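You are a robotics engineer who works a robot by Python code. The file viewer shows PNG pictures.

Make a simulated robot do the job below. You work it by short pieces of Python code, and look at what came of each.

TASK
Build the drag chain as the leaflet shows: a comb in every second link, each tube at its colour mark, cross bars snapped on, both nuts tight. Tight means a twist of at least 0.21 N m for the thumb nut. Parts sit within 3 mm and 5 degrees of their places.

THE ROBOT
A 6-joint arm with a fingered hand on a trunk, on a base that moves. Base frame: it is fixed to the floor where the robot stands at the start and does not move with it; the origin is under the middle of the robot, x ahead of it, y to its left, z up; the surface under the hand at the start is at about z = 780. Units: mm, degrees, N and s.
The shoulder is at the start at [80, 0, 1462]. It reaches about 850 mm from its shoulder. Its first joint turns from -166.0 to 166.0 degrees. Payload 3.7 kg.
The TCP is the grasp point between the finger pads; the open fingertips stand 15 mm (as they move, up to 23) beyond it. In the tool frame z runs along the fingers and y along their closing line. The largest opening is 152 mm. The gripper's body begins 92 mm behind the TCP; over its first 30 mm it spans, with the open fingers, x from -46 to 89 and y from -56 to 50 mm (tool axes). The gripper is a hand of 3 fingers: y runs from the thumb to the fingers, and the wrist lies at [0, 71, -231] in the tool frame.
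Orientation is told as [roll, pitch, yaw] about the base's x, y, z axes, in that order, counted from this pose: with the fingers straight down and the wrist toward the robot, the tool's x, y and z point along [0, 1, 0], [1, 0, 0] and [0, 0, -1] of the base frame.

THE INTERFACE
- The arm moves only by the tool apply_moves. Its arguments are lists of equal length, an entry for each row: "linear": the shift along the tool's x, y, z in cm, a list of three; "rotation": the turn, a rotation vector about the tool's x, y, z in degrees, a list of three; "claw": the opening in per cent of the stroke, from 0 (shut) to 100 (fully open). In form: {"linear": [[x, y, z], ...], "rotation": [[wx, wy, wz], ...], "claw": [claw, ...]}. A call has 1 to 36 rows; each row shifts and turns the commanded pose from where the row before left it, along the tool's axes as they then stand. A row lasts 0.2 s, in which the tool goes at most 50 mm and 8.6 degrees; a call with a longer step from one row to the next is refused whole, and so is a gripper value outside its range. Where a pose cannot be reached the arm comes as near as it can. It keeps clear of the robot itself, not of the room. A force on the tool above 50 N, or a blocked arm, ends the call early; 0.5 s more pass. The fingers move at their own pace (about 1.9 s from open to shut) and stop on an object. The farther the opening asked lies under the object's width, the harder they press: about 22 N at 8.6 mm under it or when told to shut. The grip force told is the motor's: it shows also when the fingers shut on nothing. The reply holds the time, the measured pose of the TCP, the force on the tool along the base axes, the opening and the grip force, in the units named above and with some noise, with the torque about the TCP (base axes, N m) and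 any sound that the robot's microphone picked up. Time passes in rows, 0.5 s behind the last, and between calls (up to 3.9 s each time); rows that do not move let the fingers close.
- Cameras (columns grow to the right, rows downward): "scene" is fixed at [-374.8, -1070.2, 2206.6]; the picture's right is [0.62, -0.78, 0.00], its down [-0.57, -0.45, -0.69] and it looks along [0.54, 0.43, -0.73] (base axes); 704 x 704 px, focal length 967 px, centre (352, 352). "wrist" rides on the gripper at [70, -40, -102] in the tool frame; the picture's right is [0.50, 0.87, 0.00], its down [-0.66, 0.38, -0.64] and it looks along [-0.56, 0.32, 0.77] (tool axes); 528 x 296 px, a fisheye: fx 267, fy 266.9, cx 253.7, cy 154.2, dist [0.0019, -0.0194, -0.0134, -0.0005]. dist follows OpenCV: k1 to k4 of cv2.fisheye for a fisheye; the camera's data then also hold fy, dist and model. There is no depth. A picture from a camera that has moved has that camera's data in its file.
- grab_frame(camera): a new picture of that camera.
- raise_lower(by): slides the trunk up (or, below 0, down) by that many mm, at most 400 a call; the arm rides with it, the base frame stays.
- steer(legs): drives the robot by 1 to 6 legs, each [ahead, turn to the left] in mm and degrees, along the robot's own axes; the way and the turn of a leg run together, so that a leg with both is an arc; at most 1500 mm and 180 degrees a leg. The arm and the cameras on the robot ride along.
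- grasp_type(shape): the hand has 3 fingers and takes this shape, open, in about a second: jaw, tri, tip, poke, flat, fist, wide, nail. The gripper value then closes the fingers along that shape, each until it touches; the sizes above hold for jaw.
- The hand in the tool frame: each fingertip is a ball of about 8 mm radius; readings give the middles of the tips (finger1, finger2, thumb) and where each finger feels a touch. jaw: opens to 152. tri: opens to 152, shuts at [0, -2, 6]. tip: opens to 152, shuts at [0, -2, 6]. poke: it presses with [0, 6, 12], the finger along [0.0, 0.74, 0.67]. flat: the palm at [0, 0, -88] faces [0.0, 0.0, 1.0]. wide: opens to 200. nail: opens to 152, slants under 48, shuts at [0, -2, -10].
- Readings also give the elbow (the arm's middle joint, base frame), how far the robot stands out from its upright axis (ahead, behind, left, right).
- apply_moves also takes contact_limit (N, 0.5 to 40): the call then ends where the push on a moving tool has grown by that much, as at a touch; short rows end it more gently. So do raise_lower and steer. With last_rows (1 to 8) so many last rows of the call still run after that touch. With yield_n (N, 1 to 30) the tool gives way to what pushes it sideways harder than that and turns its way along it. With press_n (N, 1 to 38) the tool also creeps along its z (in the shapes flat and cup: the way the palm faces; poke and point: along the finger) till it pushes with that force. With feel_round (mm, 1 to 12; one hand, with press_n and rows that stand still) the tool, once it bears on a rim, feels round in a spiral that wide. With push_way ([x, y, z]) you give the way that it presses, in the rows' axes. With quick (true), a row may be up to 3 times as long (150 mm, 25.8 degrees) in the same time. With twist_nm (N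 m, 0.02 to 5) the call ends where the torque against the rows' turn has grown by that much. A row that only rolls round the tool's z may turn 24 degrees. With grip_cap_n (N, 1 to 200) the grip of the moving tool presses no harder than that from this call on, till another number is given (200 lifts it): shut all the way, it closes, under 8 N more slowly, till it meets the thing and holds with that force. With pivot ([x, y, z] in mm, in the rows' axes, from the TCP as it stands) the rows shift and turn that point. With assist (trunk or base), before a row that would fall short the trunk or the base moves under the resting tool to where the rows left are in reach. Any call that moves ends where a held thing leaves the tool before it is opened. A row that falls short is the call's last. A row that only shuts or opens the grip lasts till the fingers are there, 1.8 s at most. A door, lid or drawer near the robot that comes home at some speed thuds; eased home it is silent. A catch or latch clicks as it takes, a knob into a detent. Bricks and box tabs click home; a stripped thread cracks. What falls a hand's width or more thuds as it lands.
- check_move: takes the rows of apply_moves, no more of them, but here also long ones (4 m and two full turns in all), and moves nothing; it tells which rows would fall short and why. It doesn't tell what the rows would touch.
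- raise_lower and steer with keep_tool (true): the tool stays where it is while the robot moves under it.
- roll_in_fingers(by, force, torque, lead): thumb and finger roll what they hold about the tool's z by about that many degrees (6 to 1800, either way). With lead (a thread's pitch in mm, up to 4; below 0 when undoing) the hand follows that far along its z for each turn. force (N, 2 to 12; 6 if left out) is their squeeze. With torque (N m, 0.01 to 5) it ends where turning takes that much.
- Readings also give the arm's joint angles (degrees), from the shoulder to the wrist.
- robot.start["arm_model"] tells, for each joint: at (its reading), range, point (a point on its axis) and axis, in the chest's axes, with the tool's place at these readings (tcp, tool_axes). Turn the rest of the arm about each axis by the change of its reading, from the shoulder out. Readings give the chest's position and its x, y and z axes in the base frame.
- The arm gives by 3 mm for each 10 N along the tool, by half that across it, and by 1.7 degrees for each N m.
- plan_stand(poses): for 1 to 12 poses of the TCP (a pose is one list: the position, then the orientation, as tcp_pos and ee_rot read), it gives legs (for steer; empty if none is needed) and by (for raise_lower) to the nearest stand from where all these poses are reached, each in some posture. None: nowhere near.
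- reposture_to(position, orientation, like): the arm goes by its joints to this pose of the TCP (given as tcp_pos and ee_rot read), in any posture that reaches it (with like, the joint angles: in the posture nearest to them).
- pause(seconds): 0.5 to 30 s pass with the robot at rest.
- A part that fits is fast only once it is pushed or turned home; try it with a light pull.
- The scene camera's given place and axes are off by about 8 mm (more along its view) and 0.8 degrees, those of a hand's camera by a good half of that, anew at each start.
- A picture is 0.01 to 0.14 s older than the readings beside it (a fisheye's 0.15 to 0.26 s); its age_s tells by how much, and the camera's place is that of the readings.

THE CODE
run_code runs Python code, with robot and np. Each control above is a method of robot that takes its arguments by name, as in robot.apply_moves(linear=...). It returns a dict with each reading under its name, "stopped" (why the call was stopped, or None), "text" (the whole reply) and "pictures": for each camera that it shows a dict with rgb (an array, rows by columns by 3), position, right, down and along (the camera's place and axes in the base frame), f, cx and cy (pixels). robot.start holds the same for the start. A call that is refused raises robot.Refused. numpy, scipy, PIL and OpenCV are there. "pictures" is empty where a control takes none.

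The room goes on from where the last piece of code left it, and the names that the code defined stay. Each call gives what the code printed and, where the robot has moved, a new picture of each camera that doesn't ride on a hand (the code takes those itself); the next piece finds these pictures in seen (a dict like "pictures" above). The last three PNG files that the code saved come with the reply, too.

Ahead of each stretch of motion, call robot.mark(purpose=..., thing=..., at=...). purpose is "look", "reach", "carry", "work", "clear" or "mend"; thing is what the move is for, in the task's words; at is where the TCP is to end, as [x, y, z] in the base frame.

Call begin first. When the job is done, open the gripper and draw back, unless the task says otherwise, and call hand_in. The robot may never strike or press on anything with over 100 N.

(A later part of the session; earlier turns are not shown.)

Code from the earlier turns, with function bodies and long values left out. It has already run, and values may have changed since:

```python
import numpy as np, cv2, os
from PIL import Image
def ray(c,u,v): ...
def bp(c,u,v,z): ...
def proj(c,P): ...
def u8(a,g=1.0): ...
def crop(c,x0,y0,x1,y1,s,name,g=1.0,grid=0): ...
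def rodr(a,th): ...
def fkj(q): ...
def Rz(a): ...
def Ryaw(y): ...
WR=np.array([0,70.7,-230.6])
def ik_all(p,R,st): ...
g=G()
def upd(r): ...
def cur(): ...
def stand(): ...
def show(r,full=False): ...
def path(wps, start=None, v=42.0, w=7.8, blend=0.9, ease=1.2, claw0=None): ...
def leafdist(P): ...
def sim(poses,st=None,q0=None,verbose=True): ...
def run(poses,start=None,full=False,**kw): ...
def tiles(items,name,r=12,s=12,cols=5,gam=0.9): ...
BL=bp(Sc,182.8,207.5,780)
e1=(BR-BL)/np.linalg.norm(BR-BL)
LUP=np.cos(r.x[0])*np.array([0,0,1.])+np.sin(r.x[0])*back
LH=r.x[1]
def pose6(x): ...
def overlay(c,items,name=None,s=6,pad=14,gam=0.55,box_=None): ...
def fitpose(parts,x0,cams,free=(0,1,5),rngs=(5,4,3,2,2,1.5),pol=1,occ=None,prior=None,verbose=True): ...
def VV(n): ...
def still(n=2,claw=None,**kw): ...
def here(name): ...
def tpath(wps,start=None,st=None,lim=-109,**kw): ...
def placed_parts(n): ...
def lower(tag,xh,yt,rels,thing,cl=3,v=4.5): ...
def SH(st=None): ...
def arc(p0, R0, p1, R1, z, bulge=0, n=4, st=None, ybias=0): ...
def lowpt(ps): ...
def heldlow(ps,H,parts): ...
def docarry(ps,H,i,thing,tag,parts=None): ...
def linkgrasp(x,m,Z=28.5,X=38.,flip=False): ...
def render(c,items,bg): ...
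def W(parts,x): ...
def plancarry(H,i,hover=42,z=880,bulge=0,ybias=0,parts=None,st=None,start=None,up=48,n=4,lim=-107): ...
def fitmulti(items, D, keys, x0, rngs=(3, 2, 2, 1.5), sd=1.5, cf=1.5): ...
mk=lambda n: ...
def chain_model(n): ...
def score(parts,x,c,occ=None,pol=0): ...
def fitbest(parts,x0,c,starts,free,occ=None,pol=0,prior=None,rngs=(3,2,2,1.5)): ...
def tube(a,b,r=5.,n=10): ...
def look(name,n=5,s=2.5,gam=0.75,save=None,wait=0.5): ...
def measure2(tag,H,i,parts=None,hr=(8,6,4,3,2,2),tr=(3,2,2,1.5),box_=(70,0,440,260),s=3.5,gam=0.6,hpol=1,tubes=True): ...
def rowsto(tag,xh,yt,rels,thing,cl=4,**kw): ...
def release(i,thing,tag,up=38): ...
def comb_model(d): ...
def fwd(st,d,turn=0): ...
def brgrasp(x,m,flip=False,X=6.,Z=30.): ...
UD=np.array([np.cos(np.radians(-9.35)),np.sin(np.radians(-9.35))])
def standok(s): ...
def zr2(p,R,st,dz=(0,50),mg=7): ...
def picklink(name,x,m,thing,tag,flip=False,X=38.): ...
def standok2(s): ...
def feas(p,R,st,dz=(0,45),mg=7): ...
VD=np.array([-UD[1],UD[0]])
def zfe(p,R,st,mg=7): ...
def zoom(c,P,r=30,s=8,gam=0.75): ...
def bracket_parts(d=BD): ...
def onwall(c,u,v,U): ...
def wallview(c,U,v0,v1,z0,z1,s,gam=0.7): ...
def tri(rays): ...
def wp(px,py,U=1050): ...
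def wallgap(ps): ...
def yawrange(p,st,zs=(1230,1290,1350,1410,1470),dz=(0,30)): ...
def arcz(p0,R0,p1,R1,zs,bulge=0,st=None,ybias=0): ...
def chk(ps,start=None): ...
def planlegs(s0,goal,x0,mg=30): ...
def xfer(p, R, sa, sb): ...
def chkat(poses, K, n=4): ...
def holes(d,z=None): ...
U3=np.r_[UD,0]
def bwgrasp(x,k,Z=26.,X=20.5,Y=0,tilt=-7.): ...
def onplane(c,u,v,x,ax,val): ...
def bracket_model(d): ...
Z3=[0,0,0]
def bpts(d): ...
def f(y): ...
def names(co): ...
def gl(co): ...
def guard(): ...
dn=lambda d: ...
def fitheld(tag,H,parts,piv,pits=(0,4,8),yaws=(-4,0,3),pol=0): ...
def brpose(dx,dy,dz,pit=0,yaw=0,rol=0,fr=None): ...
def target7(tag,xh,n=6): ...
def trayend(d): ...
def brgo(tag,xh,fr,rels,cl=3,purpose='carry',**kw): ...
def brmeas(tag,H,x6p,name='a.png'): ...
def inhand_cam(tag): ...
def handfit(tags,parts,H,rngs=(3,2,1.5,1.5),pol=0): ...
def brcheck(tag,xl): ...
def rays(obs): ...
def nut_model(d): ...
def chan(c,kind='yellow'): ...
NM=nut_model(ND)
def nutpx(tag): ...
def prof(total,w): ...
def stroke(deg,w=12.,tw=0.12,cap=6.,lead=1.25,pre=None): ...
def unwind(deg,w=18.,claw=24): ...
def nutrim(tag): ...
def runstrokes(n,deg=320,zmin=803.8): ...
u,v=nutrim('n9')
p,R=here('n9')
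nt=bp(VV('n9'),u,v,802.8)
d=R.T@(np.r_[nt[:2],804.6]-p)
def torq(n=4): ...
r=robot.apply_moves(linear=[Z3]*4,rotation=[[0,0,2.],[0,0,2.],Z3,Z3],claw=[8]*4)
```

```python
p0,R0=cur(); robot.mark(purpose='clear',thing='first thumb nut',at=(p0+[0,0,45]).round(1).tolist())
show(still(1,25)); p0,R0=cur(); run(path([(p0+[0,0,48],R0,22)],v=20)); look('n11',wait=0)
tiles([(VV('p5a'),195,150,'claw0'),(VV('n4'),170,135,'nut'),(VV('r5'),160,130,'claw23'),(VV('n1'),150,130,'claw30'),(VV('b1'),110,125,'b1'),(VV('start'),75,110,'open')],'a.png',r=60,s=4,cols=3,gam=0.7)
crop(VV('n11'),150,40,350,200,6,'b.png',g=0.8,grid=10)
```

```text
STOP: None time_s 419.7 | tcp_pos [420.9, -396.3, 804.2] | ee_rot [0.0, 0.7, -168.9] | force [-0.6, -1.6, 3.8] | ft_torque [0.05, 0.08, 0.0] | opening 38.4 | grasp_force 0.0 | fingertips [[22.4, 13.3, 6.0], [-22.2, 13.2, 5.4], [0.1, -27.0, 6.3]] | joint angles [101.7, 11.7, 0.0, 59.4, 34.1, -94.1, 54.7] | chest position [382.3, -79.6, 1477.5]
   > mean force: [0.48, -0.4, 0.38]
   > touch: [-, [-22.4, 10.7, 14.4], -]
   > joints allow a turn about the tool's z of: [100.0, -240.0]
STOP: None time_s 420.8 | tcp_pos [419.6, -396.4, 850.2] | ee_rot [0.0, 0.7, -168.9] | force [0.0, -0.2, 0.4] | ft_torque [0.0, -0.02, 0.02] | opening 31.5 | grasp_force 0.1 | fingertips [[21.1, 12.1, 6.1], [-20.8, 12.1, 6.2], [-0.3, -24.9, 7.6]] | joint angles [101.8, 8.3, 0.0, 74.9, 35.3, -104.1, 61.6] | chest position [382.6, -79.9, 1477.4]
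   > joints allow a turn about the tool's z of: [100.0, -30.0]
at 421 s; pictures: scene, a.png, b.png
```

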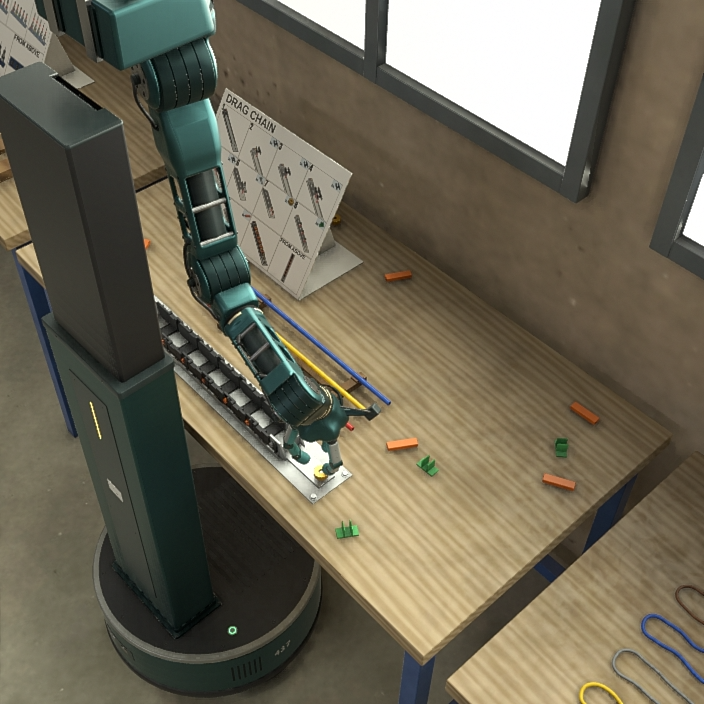

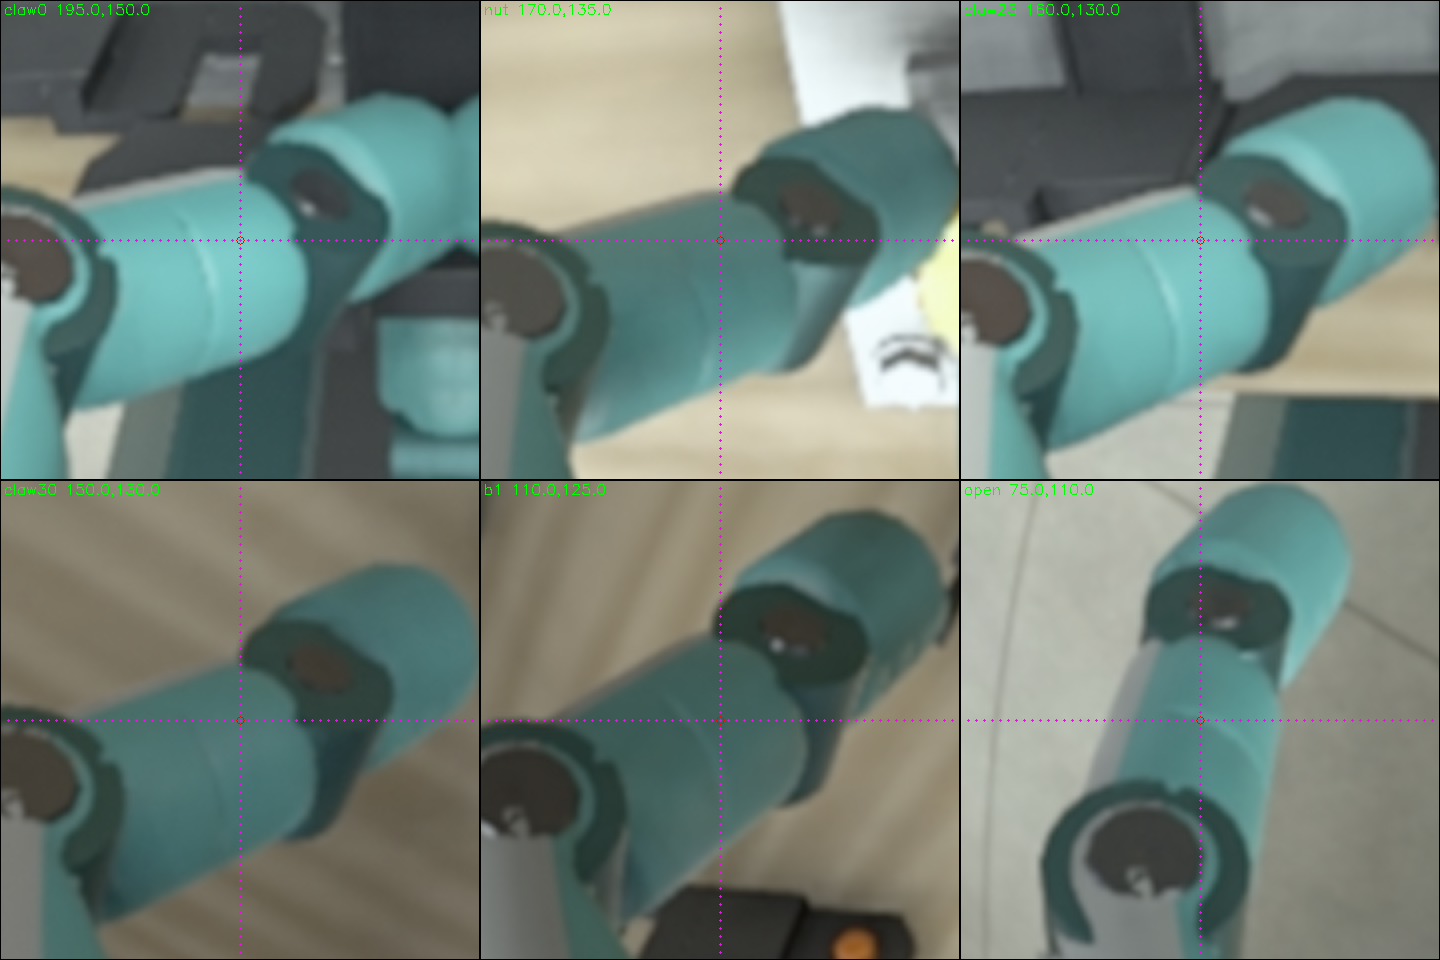

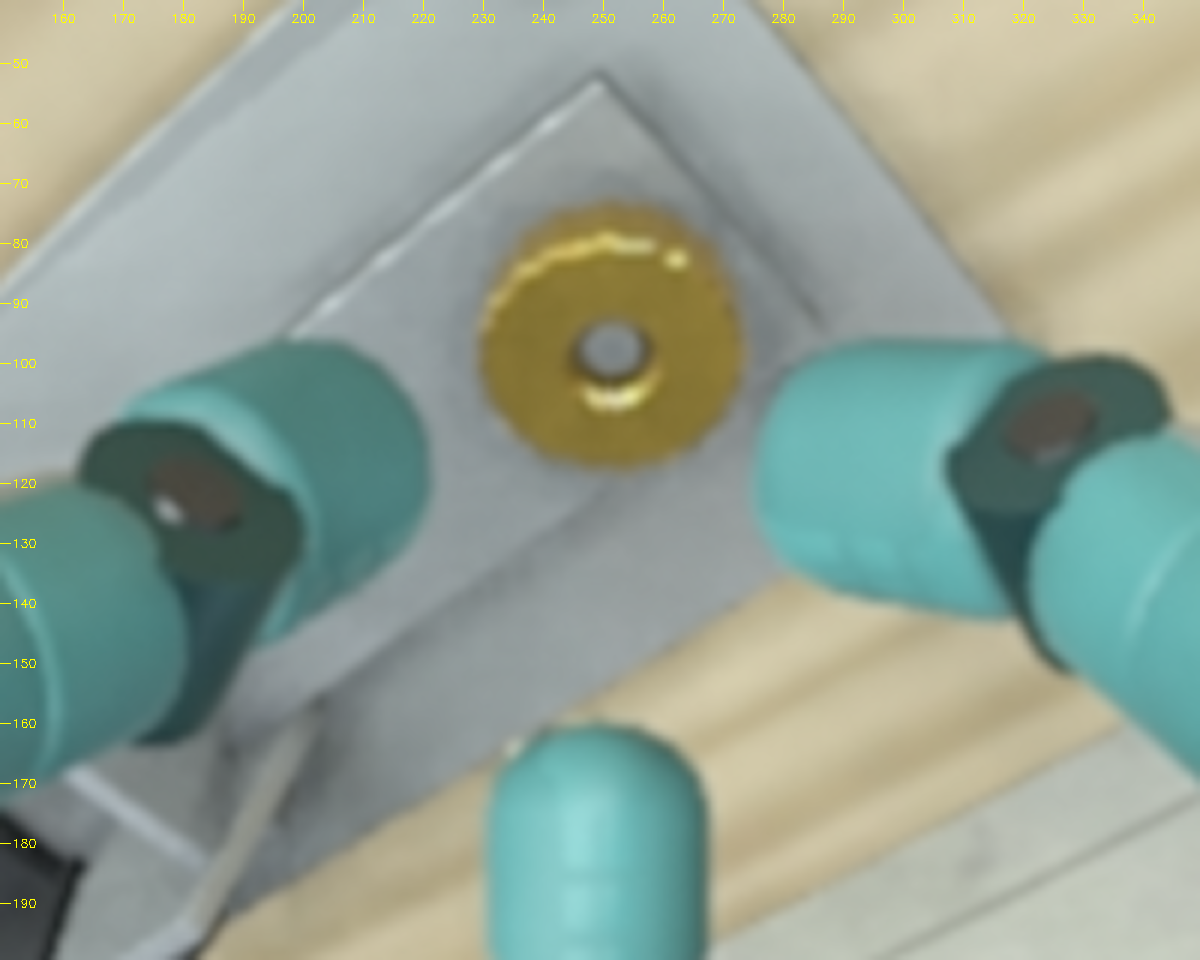

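```python
ch=inhand_cam('n4')
def onx(u,v,x):
    d=ray(ch,u,v); o=np.array(ch['position']); return (o+d*(x-o[0])/d[0]).round(1)
for r_,a,b in [(7,(215,138.8),(140.5,154.5)),(18.5,(193,127.5),(118.8,148.3)),(26,(179,120.8),(105.5,145)),(31,(170.5,116.8),(96.8,144.5)),(84,(80,80.8),(61.3,143))]:
    A=onx(*a,9.5);B=onx(*b,11.5); print(r_,A,B,'len',np.hypot(A[1]+r_,A[2]-6).round(1),np.linalg.norm((A-B)[1:]).round(1))
def skel(c,q,st,name,box_,s=4):
    _p,_R,_J,P=fkj(q); P=P@Rz(st[2]).T+[st[0],st[1],st[3]]; x0,y0,x1,y1=box_
    im=np.ascontiguousarray(u8(cv2.resize(c['rgb'][y0:y1,x0:x1].astype(np.float32),None,fx=s,fy=s,interpolation=cv2.INTER_CUBIC),0.7))
    for k,Pk in enumerate(P):
        u,v=np.ravel(proj(c,Pk)); rr=c['f']/((Pk-c['position'])@c['along'])*s
        for rad,col in ((2,(255,0,0)),(30,(255,255,0)),(50,(255,0,255))): cv2.circle(im,(int((u-x0)*s),int((v-y0)*s)),max(int(rad*rr),2),col,1)
        cv2.putText(im,str(k),(int((u-x0)*s)+5,int((v-y0)*s)),0,0.6,(255,0,0),2)
    Image.fromarray(im).save(name)
skel(VV('Sn6'),np.array([76.4,-0.6,0,104.4,-40.6,-98.3,-99.5]),(382.6,-79.5,-7.9,1349.2),'a.png',(130,120,420,510),s=3.4)
crop(VV('S9'),170,70,400,310,5,'b.png',g=0.8,grid=20)
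```

```text
7 [  9.5 -20.2 -16.5] [ 11.5 -43.7 -41.7] len 26.1 34.5
18.5 [  9.5 -29.9 -15.5] [ 11.5 -50.7 -42.9] len 24.3 34.4
26 [  9.5 -36.  -15.2] [ 11.5 -55.  -43.9] len 23.4 34.4
31 [  9.5 -39.7 -15. ] [ 11.5 -57.4 -45.1] len 22.7 34.9
84 [  9.5 -79.9 -17.2] [ 11.5 -67.5 -50.5] len 23.6 35.5
at 421 s; pictures: a.png, b.png
```

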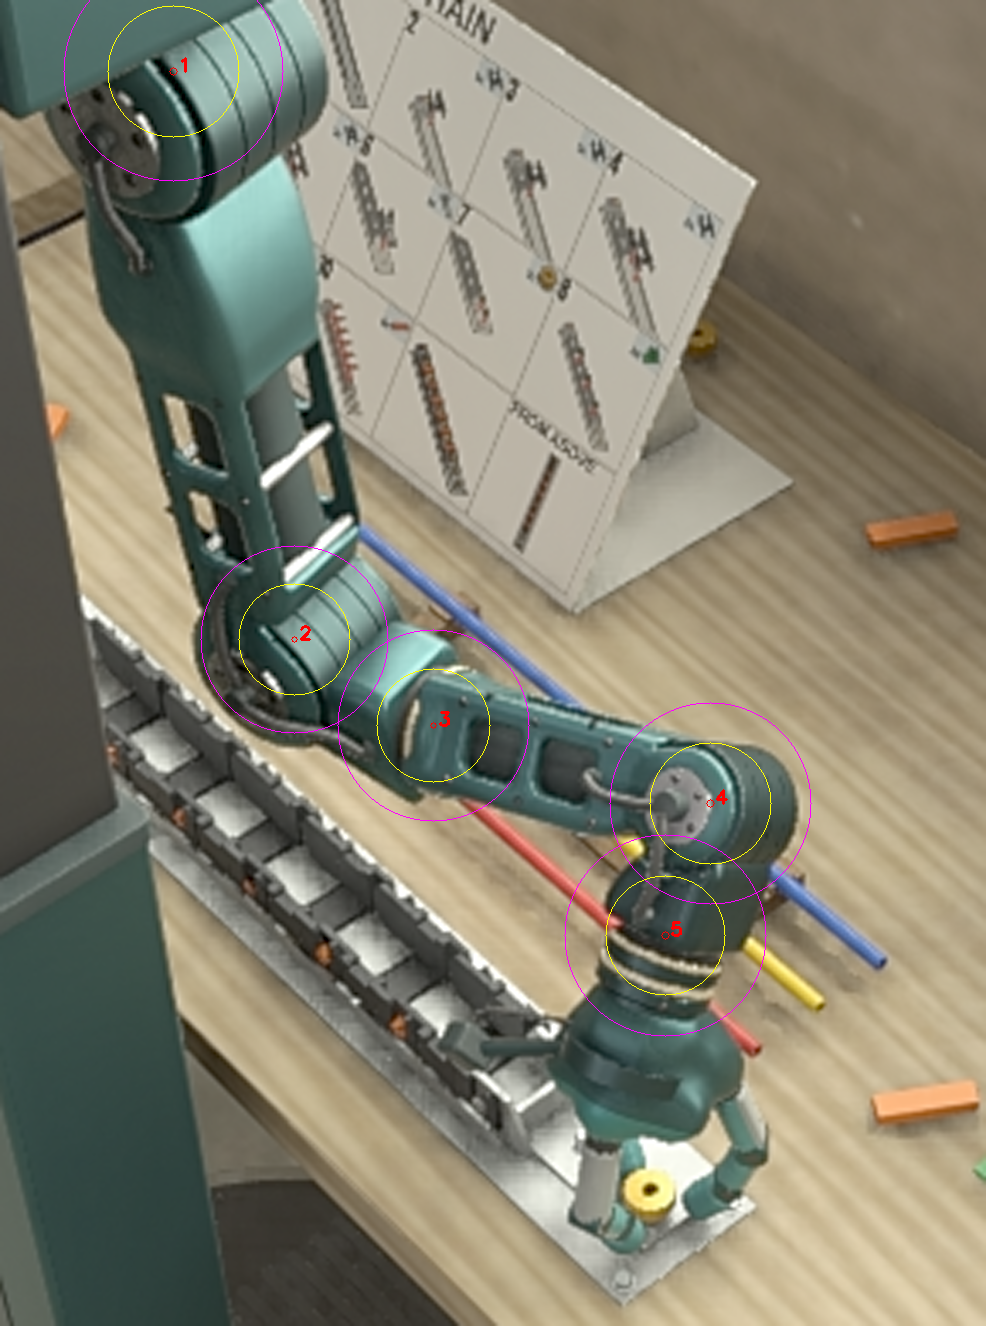

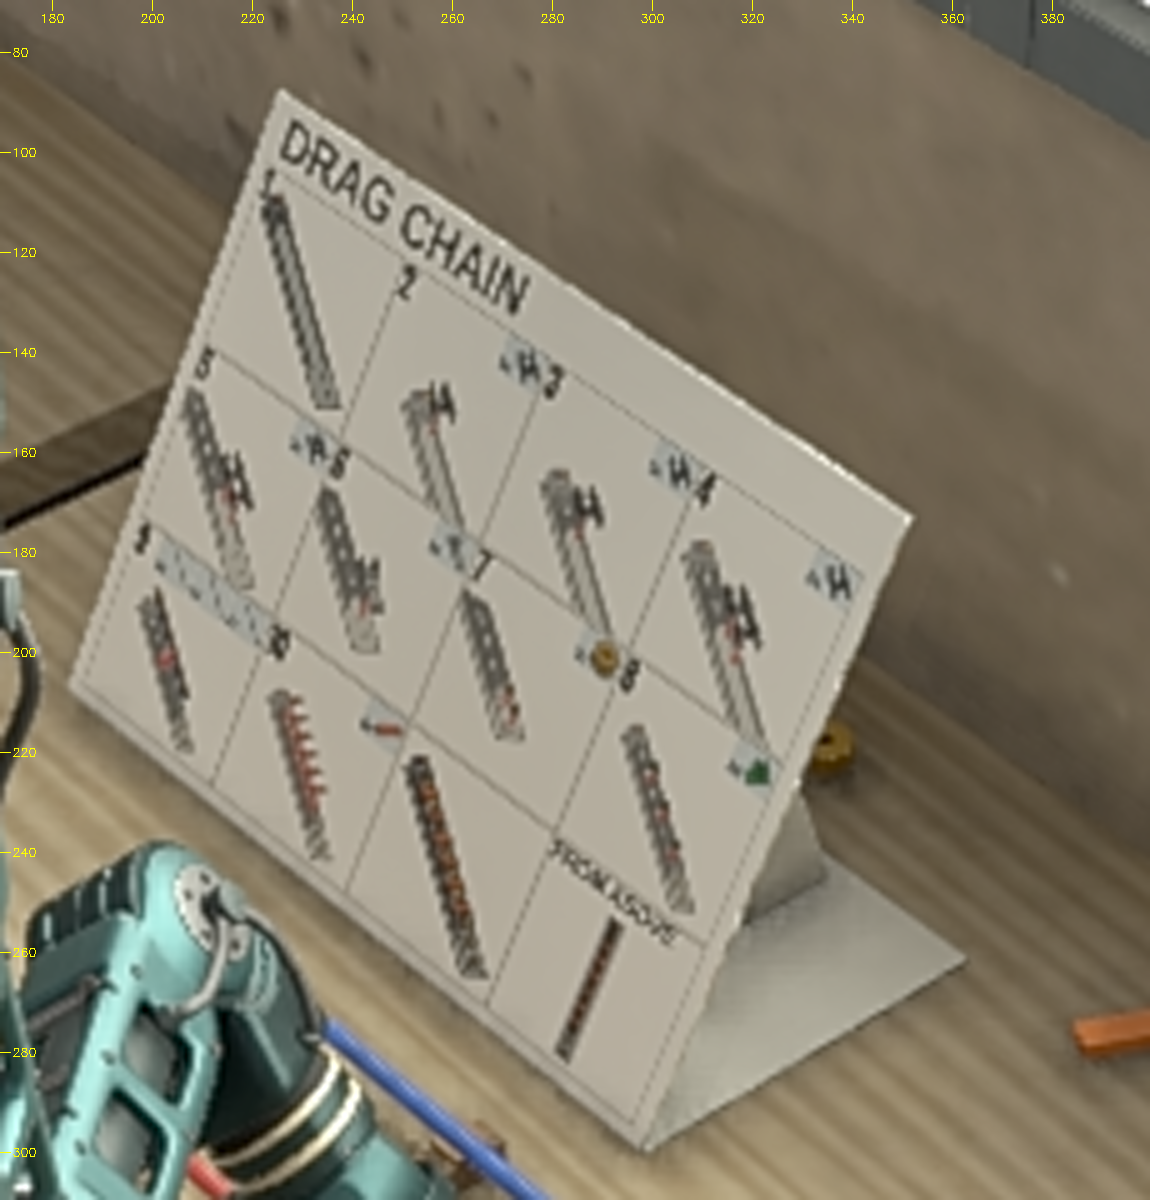

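```python
guard()
def fingerpts(r):
    out=[];rad=[]
    rd=20.2+(r-7)*0.78; rm=43.7+(r-7)*0.57 if r<40 else 62.5+(r-40)*0.12
    for a in [30,150,270]:
        d=np.array([np.cos(np.radians(a)),np.sin(np.radians(a)),0]); K=np.array([d*r+[0,0,6],d*rd+[0,0,-16],d*rm+[0,0,-43],d*38+[0,0,-95]])
        for i,(n,ra) in enumerate([(3,9.6),(3,10),(3,12)]):
            for t in np.arange(n)/n: out.append(K[i]*(1-t)+K[i+1]*t); rad.append(ra)
    return np.array(out),np.array(rad)
def handpts(p,R,claw):
    F,rf=fingerpts(8+0.76*claw); B=np.array([[75,-43,-110],[0,0,-122],[0,22,-172],[0,46,-200],WR]); rb=np.array([22,54,42,38,45])
    return p+np.r_[F,B]@R.T,np.r_[rf,rb]
def armpts(q,st):
    _p,_R,_J,P=fkj(q); P=P@Rz(st[2]).T+[st[0],st[1],st[3]]; sh,el,f0,wr=P[1],P[2],P[3],P[4]
    return np.array([sh,(sh+el)/2,el,f0]+[f0+(wr-f0)*t for t in (0.2,0.4,0.6,0.8)]),np.array([70,60,62,48,40,39,39,40])
def UV(u,v,z): return np.r_[u*UD+v*VD,z]
def Rlean(lam,psi=-99.35): return rodr(U3,np.radians(lam))@Ryaw(psi)
N2=np.array([1007.3,48.3,793.]); print(N2[:2]@UD,N2[:2]@VD, Rlean(55)[:,2]@np.r_[VD,0])
print('leaflet top right',bp(VV('S9'),351.5,173,1039),BL+e1*426+LUP*LH)
st=stand()
for zc in (1130,1150,1170):
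  for lam in (50,55,60):
    s2=st[:3]+(zc,); ps=[(UV(986,v,z),Rlean(lam),8) for v,z in [(244,821),(244,799),(150,799),(75,799)]]
    print(zc,lam,end=' '); sim(ps,st=s2,q0=ik_all(*ps[0][:2],s2)[1] if ik_all(*ps[0][:2],s2) else None); print('      low',round(lowpt(ps),1),'wall',round(wallgap(ps)))
for zc in (1150,1250,1330):
  for psi in (-120,-140,-155):
    s2=st[:3]+(zc,); ps=[(UV(978,45,z),Ryaw(psi),26) for z in (840,796)]
    print(zc,psi,end=' '); sim(ps,st=s2); print('      wall',round(wallgap(ps)))
```

```text
986.0702719615609 211.30924909632628 0.8191520442889918
leaflet top right [ 900.2  -82.9 1039. ] [ 901.7  -86.4 1039.1]
1130 50 rows 4 margin 11 maxdq 10 leaflet 3 armlow 825 end [16.0, 46.0, 46.0, 91.0, -104.0, 92.0]  
      low 780.2 wall 17
1130 55 rows 4 margin 10 maxdq 10 leaflet 8 armlow 819 end [17.0, 48.0, 39.0, 94.0, -105.0, 88.0]  
      low 780.2 wall 17
1130 60 rows 4 margin 8 maxdq 15 leaflet 12 armlow 815 end [17.0, 51.0, 27.0, 97.0, -107.0, 80.0]  
      low 780.3 wall 17
1150 50 rows 4 margin 11 maxdq 10 leaflet 3 armlow 839 end [16.0, 47.0, 40.0, 89.0, -104.0, 87.0]  
      low 780.2 wall 17
1150 55 rows 4 margin 9 maxdq 13 leaflet 8 armlow 835 end [17.0, 50.0, 29.0, 92.0, -106.0, 80.0]  
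      low 780.2 wall 17
1150 60 rows 4 margin 15 maxdq 10 leaflet 12 armlow 819 end [9.0, 46.0, 32.0, 98.0, -100.0, 80.0] BAD [(3, 'far')]
      low 780.3 wall 17
1170 50 rows 4 margin 11 maxdq 11 leaflet 5 armlow 855 end [16.0, 49.0, 31.0, 87.0, -104.0, 80.0]  
      low 780.2 wall 17
1170 55 rows 4 margin 17 maxdq 10 leaflet 9 armlow 839 end [9.0, 46.0, 33.0, 94.0, -98.0, 80.0] BAD [(3, 'far')]
      low 780.2 wall 17
1170 60 rows 4 margin 20 maxdq 16 leaflet 12 armlow 825 end [-1.0, 49.0, 22.0, 100.0, -91.0, 71.0] BAD [(2, 'far'), (3, 'far')]
      low 780.3 wall 17
1150 -120 rows 2 margin 6 maxdq 100 leaflet 37 armlow 849 end [2.0, 40.0, 84.0, 39.0, -104.0, 126.0]  
      wall 15
1150 -140 rows 2 margin 12 maxdq 101 leaflet 30 armlow 835 end [1.0, 37.0, 90.0, 29.0, -97.0, 143.0]  
      wall 15
1150 -155 rows 2 margin 14 maxdq 103 leaflet 15 armlow 828 end [-1.0, 35.0, 94.0, 20.0, -93.0, 156.0]  
      wall 22
1250 -120 rows 2 margin 18 maxdq 100 leaflet 39 armlow 926 end [2.0, 34.0, 72.0, 37.0, -90.0, 115.0]  
      wall 15
1250 -140 rows 2 margin 26 maxdq 101 leaflet 30 armlow 911 end [1.0, 30.0, 79.0, 29.0, -81.0, 134.0]  
      wall 15
1250 -155 rows 2 margin 20 maxdq 103 leaflet 15 armlow 904 end [-1.0, 28.0, 83.0, 20.0, -76.0, 150.0]  
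      wall 22
1330 -120 rows 2 margin 31 maxdq 100 leaflet 39 armlow 983 end [2.0, 34.0, 54.0, 39.0, -76.0, 105.0]  
      wall 15
1330 -140 rows 2 margin 40 maxdq 101 leaflet 30 armlow 971 end [1.0, 30.0, 63.0, 32.0, -67.0, 125.0]  
      wall 15
1330 -155 rows 2 margin 25 maxdq 103 leaflet 15 armlow 965 end [-1.0, 27.0, 67.0, 23.0, -61.0, 143.0]  
      wall 22
at 421 s; pictures: none, as the robot has not moved
```

```python
def uvz(P): return np.round([P[:2]@UD,P[:2]@VD,P[2]],1)
cS=VV('S9')
for nm,u,v in [('gusset foot',334.4,245.2),('plate corner',363,261.2),('plate front corner',299,299.6),('gusset base pt',319.5,253.5)]: print(nm,uvz(bp(cS,u,v,781)))
F_=bp(cS,334.4,245.2,781); vv=F_[:2]@VD
def onv(c,u,v,V):
    d=ray(c,u,v); p=np.array(c['position']); return p+d*(V-p[:2]@VD)/(d[:2]@VD)
print('gusset edge',uvz(onv(cS,329.6,228.5,vv)))
crop(VV('k1'),0,195,80,296,10,'a.png',g=0.8,grid=10); crop(VV('k10'),0,195,90,296,10,'b.png',g=0.8,grid=10)
for k,pts in [('k1',[(51,228),(13.5,238),(5,236.5)]),('k10',[(22,212.5),(11.5,225)])]:
    print(k,[uvz(bp(VV(k),*p_,781)).tolist() for p_ in pts])
```

```text
gusset foot [928.  146.5 781. ]
plate corner [939.8  63.1 781. ]
plate front corner [752.1  61.9 781. ]
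gusset base pt [883.7 147.1 781. ]
gusset edge [913.7 146.5 837.5]
k1 [[928.0, 147.3, 781.0], [926.5, 400.3, 781.0], [936.8, 471.7, 781.0]]
k10 [[940.1, 63.0, 781.0], [929.6, 145.6, 781.0]]
at 421 s; pictures: a.png, b.png
```

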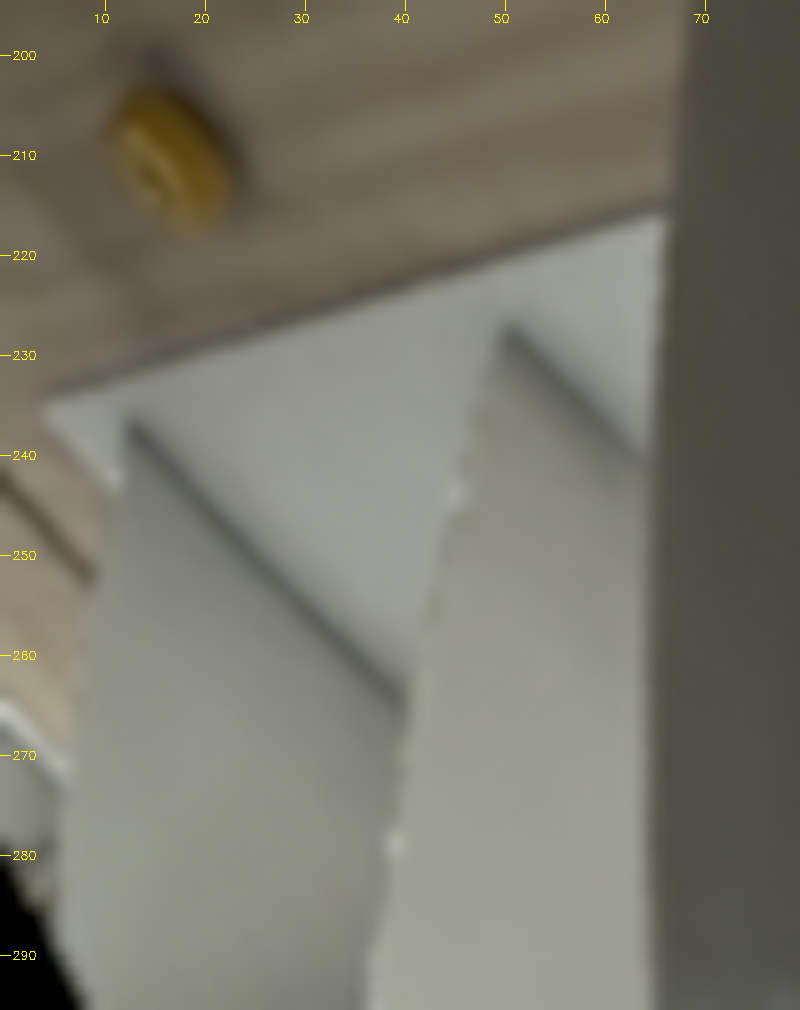

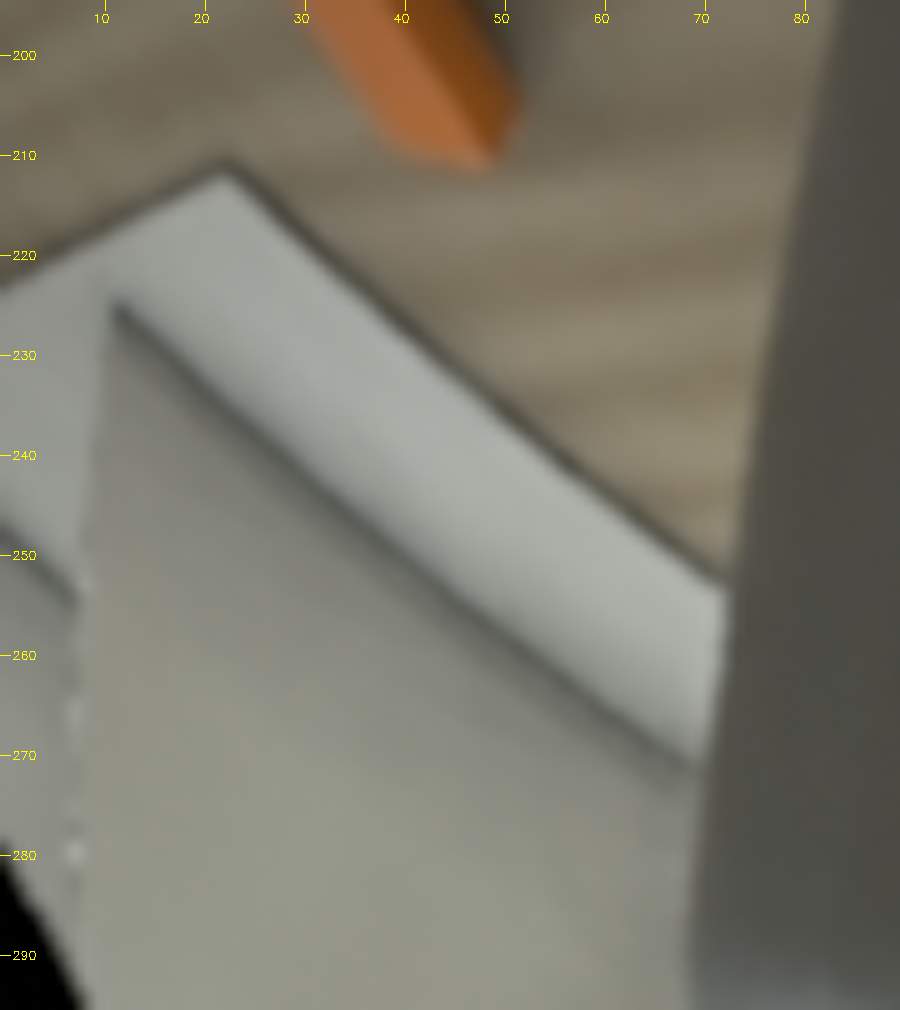

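```python
GA,GB=UV(928,146.5,781),UV(875,146.5,990)
def segd(P,A,B):
    t=np.clip((P-A)@(B-A)/((B-A)@(B-A)),0,1); return np.linalg.norm(P-A-np.outer(t,B-A),axis=1)
def gusgap(ps): return min((segd(handpts(*p)[0],GA,GB)-handpts(*p)[1]).min() for p in ps)
st=stand(); ZC=1140.; DZ=st[3]-ZC; s2=st[:3]+(ZC,); RL=Rlean(55)
P1=UV(945,5,835); p0,R0=cur()
vias=[(np.array([560,-400,900.]),Ryaw(-150)),(np.array([700,-340,1000.]),Rlean(18,-128)),(np.array([830,-250,1100.]),Rlean(38,-110)),(P1+[0,0,DZ],RL,22)]
psA=tpath(vias,lim=-108); q,bad=sim(psA); print('wall',wallgap(psA),'low',lowpt(psA)); chk(psA)
print('trunk way',[round(min((leafdist(np.r_[armpts(q,st[:3]+(st[3]-d,))[0],handpts(P1+[0,0,DZ-d],RL,22)[0]])-np.r_[armpts(q,st)[1],handpts(P1,RL,22)[1]]))) for d in np.linspace(0,DZ,8)])
psB=path([(UV(984,50,828),RL),(UV(988,100,822),RL)],start=(P1,RL),v=25,claw0=22); sim(psB,st=s2,q0=q); print('wall',wallgap(psB),'gusset',gusgap(psB),'low',lowpt(psB))
psC=path([(UV(988,200,822),RL,22),(UV(987,217,820),RL,28),(UV(986,219,805.5),RL,30)],start=(UV(988,100,822),RL),v=10,claw0=22); sim(psC,st=s2,q0=q); print('wall',wallgap(psC),'gusset',gusgap(psC),'low',lowpt(psC))
```

```text
lean max 38
rows 19 margin -7 maxdq 8 leaflet 123 armlow 1049 end [25.0, 42.0, 55.0, 99.0, -113.0, 100.0] BAD [(9, [61.0, 3.0, 108.0, 64.0, -115.0, 68.0]), (10, [57.0, 8.0, 105.0, 69.0, -119.0, 75.0]), (11, [53.0, 13.0, 101.0, 74.0, -121.0, 81.0]), (12, [48.0, 18.0, 95.0, 79.0, -122.0, 87.0])]
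wall 20.999999999986017 low 839.9797487327957
would fall short: row 11, 12, 13, 14 (row 11: joint 5 at its end (1 is at the shoulder); short by 27.0 mm and 7.0 degrees; another posture of the arm reaches the last pose; with assist the robot looks for a place from which the rows are in reach)
fingertips at the last pose, as now bent (base frame): [[955.0, -155.0, 1160.0], [913.0, -148.0, 1160.0], [938.0, -130.0, 1190.0]]
trunk way [125, 85, 56, 46, 58, 70, 88, 108]
rows 6 margin 3 maxdq 5 leaflet 99 armlow 840 end [14.0, 45.0, 46.0, 95.0, -102.0, 92.0]  
wall 15.000000000000227 gusset 56.11559338141905 low 798.8338221144884
rows 15 margin 13 maxdq 12 leaflet 24 armlow 828 end [1.0, 42.0, 50.0, 95.0, -89.0, 91.0]  
wall 15.000000000000455 gusset 11.367846242192034 low 779.843599899845
at 421 s; pictures: scene
```

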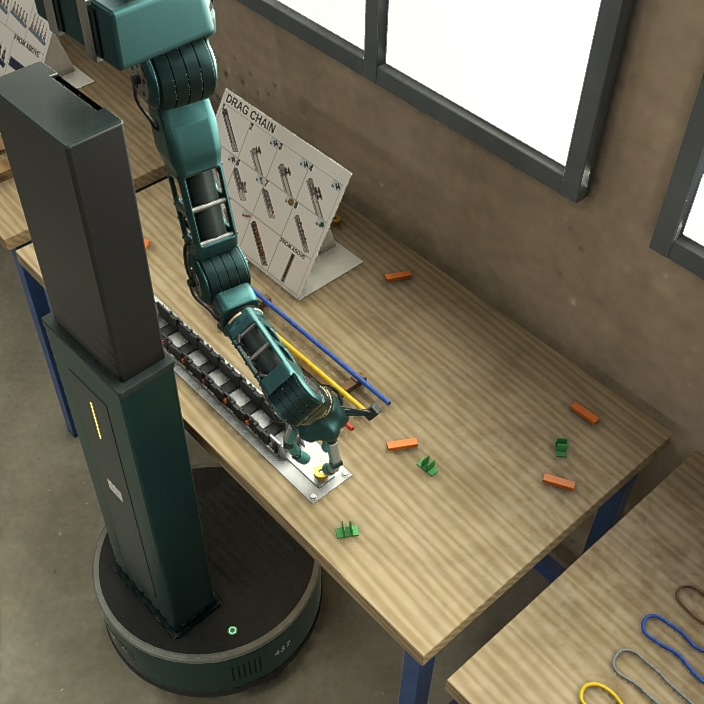

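```python
def fkw(q,st):
    p,R,_,_=fkj(q); M=Rz(st[2]); return M@p+[st[0],st[1],st[3]],M@R
def jpath(wps,start=None,st=None,n=14,**kw):
    # even joint motion through the given poses
    st=st or stand(); start=start if start is not None else cur(); Qs=[ik_all(*start,st)[1]]+[ik_all(w[0],w[1],st)[1] for w in wps]; C=[g.claw]
    for w in wps: C.append(w[2] if len(w)>2 else C[-1])
    out=[]
    for i in range(len(wps)):
        for t in np.arange(1,n+1)/n: out.append(fkw(Qs[i]+(Qs[i+1]-Qs[i])*t,st)+(C[i]+(C[i+1]-C[i])*t,))
    return path(out,start=start,**{'blend':1.2,**kw})
print(np.abs(fkw(ik_all(*cur(),st)[1],st)[0]-cur()[0]).max())
R1=Rz(-10)@Rlean(52); P1=UV(950,5,838)
psA=jpath([(P1+[0,0,DZ],R1,22)]); q,bad=sim(psA); print('wall',wallgap(psA),'low',lowpt(psA),[p.round().tolist() for p,_,_ in psA[::3]]); chk(psA)
print('trunk way',[round(min((leafdist(np.r_[armpts(q,st[:3]+(st[3]-d,))[0],handpts(P1+[0,0,DZ-d],R1,22)[0]])-np.r_[armpts(q,st)[1],handpts(P1,R1,22)[1]]))) for d in np.linspace(0,DZ,8)])
psB=path([(UV(982,50,828),Rz(-4)@RL),(UV(988,100,822),RL)],start=(P1,R1),v=25,claw0=22); sim(psB,st=s2,q0=q); print('wall',wallgap(psB),'gusset',gusgap(psB),'low',lowpt(psB))
```

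```text
0.13393152905587158
rows 20 margin 11 maxdq 4 leaflet 126 armlow 1048 end [26.0, 35.0, 72.0, 96.0, -103.0, 108.0]  
wall 27.582639922180533 low 839.3352491082899 [[434.0, -404.0, 855.0], [539.0, -440.0, 896.0], [649.0, -440.0, 942.0], [752.0, -406.0, 993.0], [837.0, -343.0, 1048.0], [900.0, -260.0, 1106.0], [935.0, -163.0, 1167.0]]
every row is in reach
fingertips at the last pose, as now bent (base frame): [[958.0, -160.0, 1163.0], [919.0, -146.0, 1163.0], [946.0, -131.0, 1192.0]]
trunk way [127, 87, 57, 53, 60, 69, 88, 109]
rows 6 margin 12 maxdq 7 leaflet 99 armlow 823 end [14.0, 45.0, 46.0, 95.0, -102.0, 92.0]  
wall 14.999999999998636 gusset 56.11559338141911 low 798.8338221144877
at 421 s; pictures: scene
```

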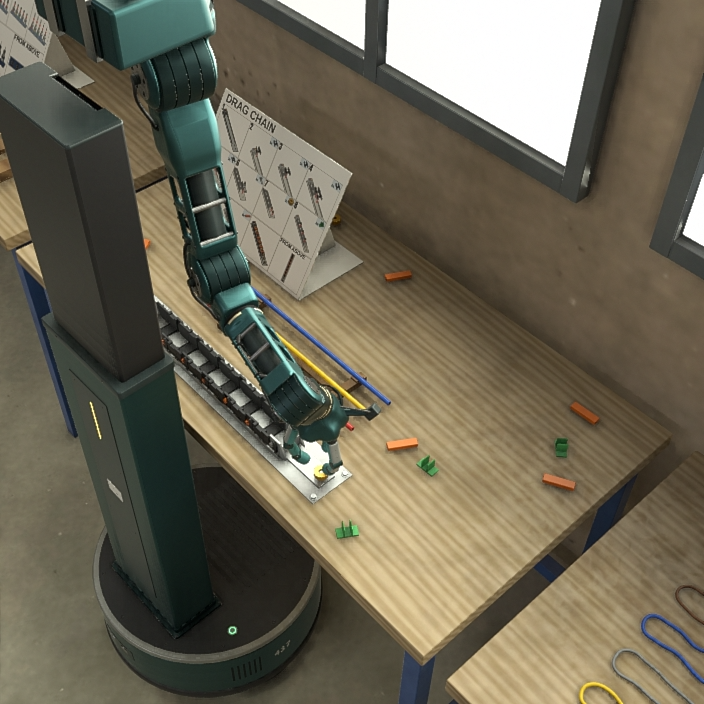

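```python
ZC=1155.; DZ=st[3]-ZC; s2=st[:3]+(ZC,)
psA=jpath([(P1+[0,0,DZ],R1,22)]); q,bad=sim(psA); assert not bad
robot.mark(purpose='reach',thing='second thumb nut',at=UV(986,219,805.5).round(1).tolist())
r=run(psA); assert not r['stopped']
r=show(robot.raise_lower(by=-float(DZ))); assert not r['stopped']
psB=path([(UV(982,50,828),Rz(-4)@RL),(UV(987,105,822),RL)],v=25); q,bad=sim(psB); assert not bad
r=run(psB); look('o1'); c=VV('o1')
overlay(c,[(NM,pose6(np.r_[N2[:2],783.7,0,0,0]))],'a.png',s=3,box_=(0,0,528,296),gam=0.6)
```

```text
rows 19 margin 11 maxdq 5 leaflet 114 armlow 1047 end [26.0, 35.0, 70.0, 96.0, -104.0, 105.0]  
STOP: None time_s 425.2 | tcp_pos [937.1, -149.7, 1159.9] | ee_rot [-0.3, 52.4, -109.5] | force [0.2, 0.0, 0.5] | ft_torque [-0.02, 0.01, 0.02] | opening 31.2 | grasp_force 0.0 | fingertips [[21.1, 12.1, 6.1], [-20.8, 12.1, 6.2], [-0.3, -24.9, 7.6]] | joint angles [26.3, 34.5, 0.0, 69.2, 96.0, -103.9, 104.9] | chest position [382.4, -80.1, 1477.4]
   > joints allow a turn about the tool's z of: [60.0, -10.0]
STOP: None time_s 429.4 | tcp_pos [937.4, -149.8, 838.0] | ee_rot [-0.2, 52.4, -109.5] | force [0.1, 0.3, 0.2] | ft_torque [0.01, 0.0, 0.03] | opening 31.2 | grasp_force 0.0 | fingertips [[21.1, 12.1, 6.1], [-20.8, 12.1, 6.2], [-0.3, -24.9, 7.6]] | joint angles [26.3, 34.6, 0.0, 69.3, 96.0, -103.8, 105.1] | chest position [382.0, -78.7, 1154.6]
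rows 6 margin 11 maxdq 8 leaflet 100 armlow 834 end [14.0, 46.0, 42.0, 95.0, -102.0, 89.0]  
STOP: None time_s 431.2 | tcp_pos [991.3, -57.1, 821.1] | ee_rot [-0.5, 54.7, -99.9] | force [-0.6, -0.1, 0.5] | ft_torque [-0.02, 0.03, -0.01] | opening 31.2 | grasp_force 0.2 | fingertips [[21.1, 12.1, 6.1], [-20.8, 12.1, 6.2], [-0.3, -24.9, 7.6]] | joint angles [13.5, 45.7, 0.0, 41.9, 94.4, -102.0, 88.8] | chest position [382.0, -78.8, 1155.0]
   > joints allow a turn about the tool's z of: [70.0, -10.0]
at 432 s; pictures: scene, a.png
```

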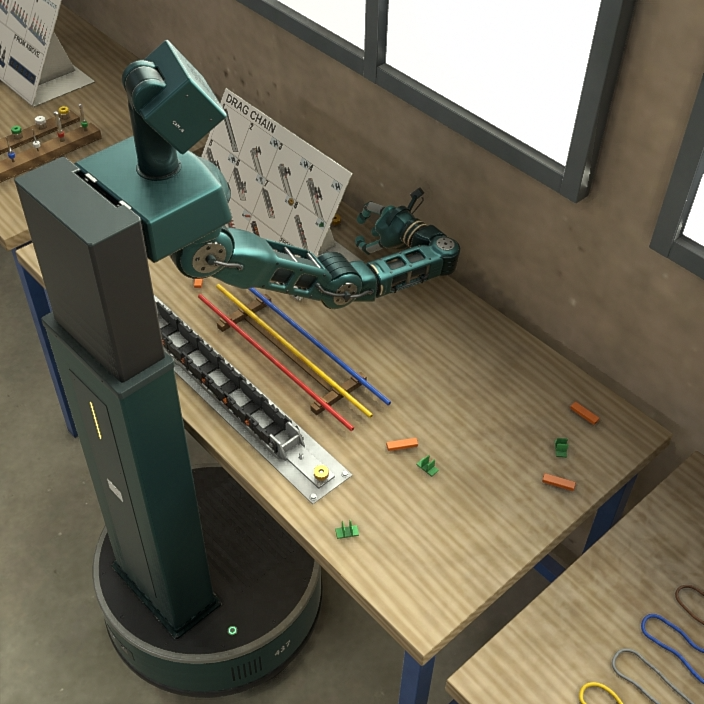

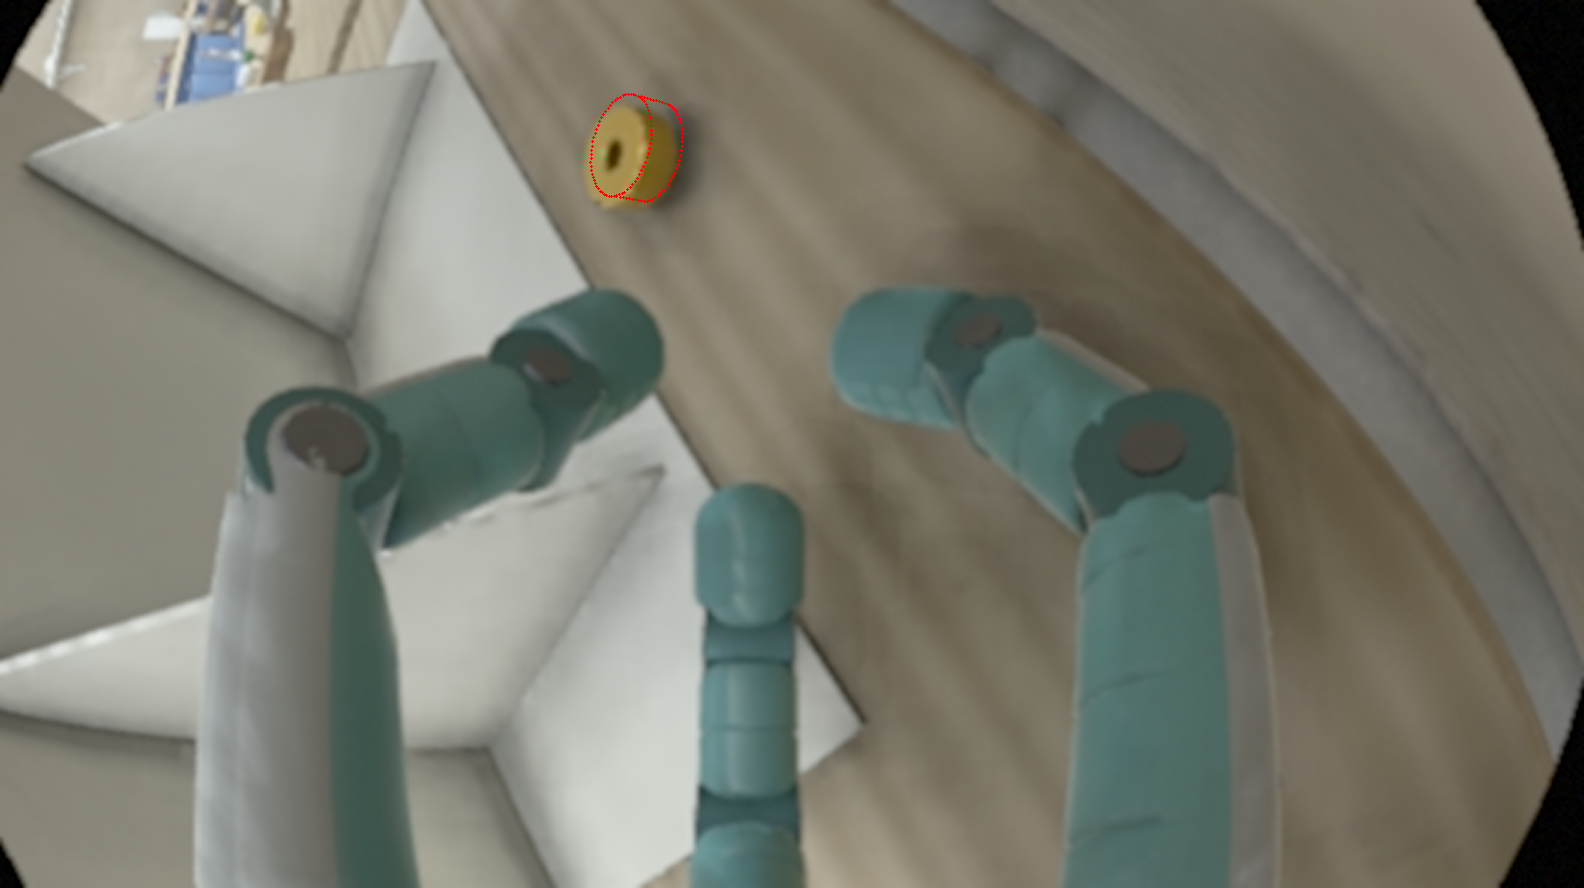

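```python
c=chan(VV('o1')); xn2=fitpose(NM,np.r_[N2[:2]+[-2,-4],783.7,0,0,0],[c],free=(0,1),rngs=(6,4,3,2,2),pol=-1); print(uvz(xn2[:3]))
u,v=np.ravel(proj(c,xn2[:3]+[0,0,10])); X,e=tri(rays([('o1',u,v),('S9',334.7,217.6),('k1',14.6,212.3)])); print(uvz(X),e,'gusset',uvz(bp(VV('o1'),221,156.3,781)),'corner',uvz(bp(VV('o1'),288,240,781)))
un,vn=(uvz(xn2[:3])[:2]+uvz(X)[:2])/2; s0=here('o1')
psC=path([(UV(un+2.5,vn-25,822),RL,22),(UV(un+1.5,vn+3,821),RL,27)],start=s0,v=12); q,bad=sim(psC); print('wall',wallgap(psC),'gusset',gusgap(psC),'low',lowpt(psC)); assert not bad and gusgap(psC)>6
r=run(psC,start=s0,contact_limit=3); look('o2'); c=chan(VV('o2'))
xn2=fitpose(NM,np.r_[UV(un,vn,783.7),0,0,0],[c],free=(0,1),rngs=(6,4,3,2,2),pol=-1); print(uvz(xn2[:3]),uvz(here('o2')[0]))
overlay(VV('o2'),[(NM,pose6(xn2))],'a.png',s=3,box_=(0,0,528,296),gam=0.6)
```

```text
fit [1003.95, 48.52, 783.7, 0.0, 0.0, 0.0] n 80 med 0.55 in 0.60
[982.7 211.  783.7]
[984.6 209.5 793.5] [np.float64(1.641758581399564), np.float64(0.5291299153483725), np.float64(1.6968884894697485)] gusset [927.3 147.6 781. ] corner [940.4  63.5 781. ]
rows 11 margin 13 maxdq 2 leaflet 28 armlow 843 end [2.0, 42.0, 50.0, 95.0, -90.0, 92.0]  
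wall 14.502848382205684 gusset 8.49461812346469 low 796.2774332303458
STOP: None time_s 436.6 | tcp_pos [1005.2, 53.2, 819.9] | ee_rot [0.1, 54.4, -98.9] | force [0.1, -1.1, 0.0] | ft_torque [0.0, -0.02, 0.0] | opening 38.6 | grasp_force 0.0 | fingertips [[25.2, 14.3, 5.5], [-24.2, 15.3, 7.1], [0.0, -28.2, 7.3]] | joint angles [1.4, 41.1, 0.0, 51.2, 94.5, -90.1, 92.3] | chest position [382.0, -78.6, 1155.0]
   > joints allow a turn about the tool's z of: [60.0, -30.0]
fit [1003.52, 46.93, 783.7, 0.0, 0.0, 0.0] n 95 med 0.59 in 0.59
[982.6 209.3 783.7] [983.8 213.8 819.8]
at 437 s; pictures: scene, a.png
```

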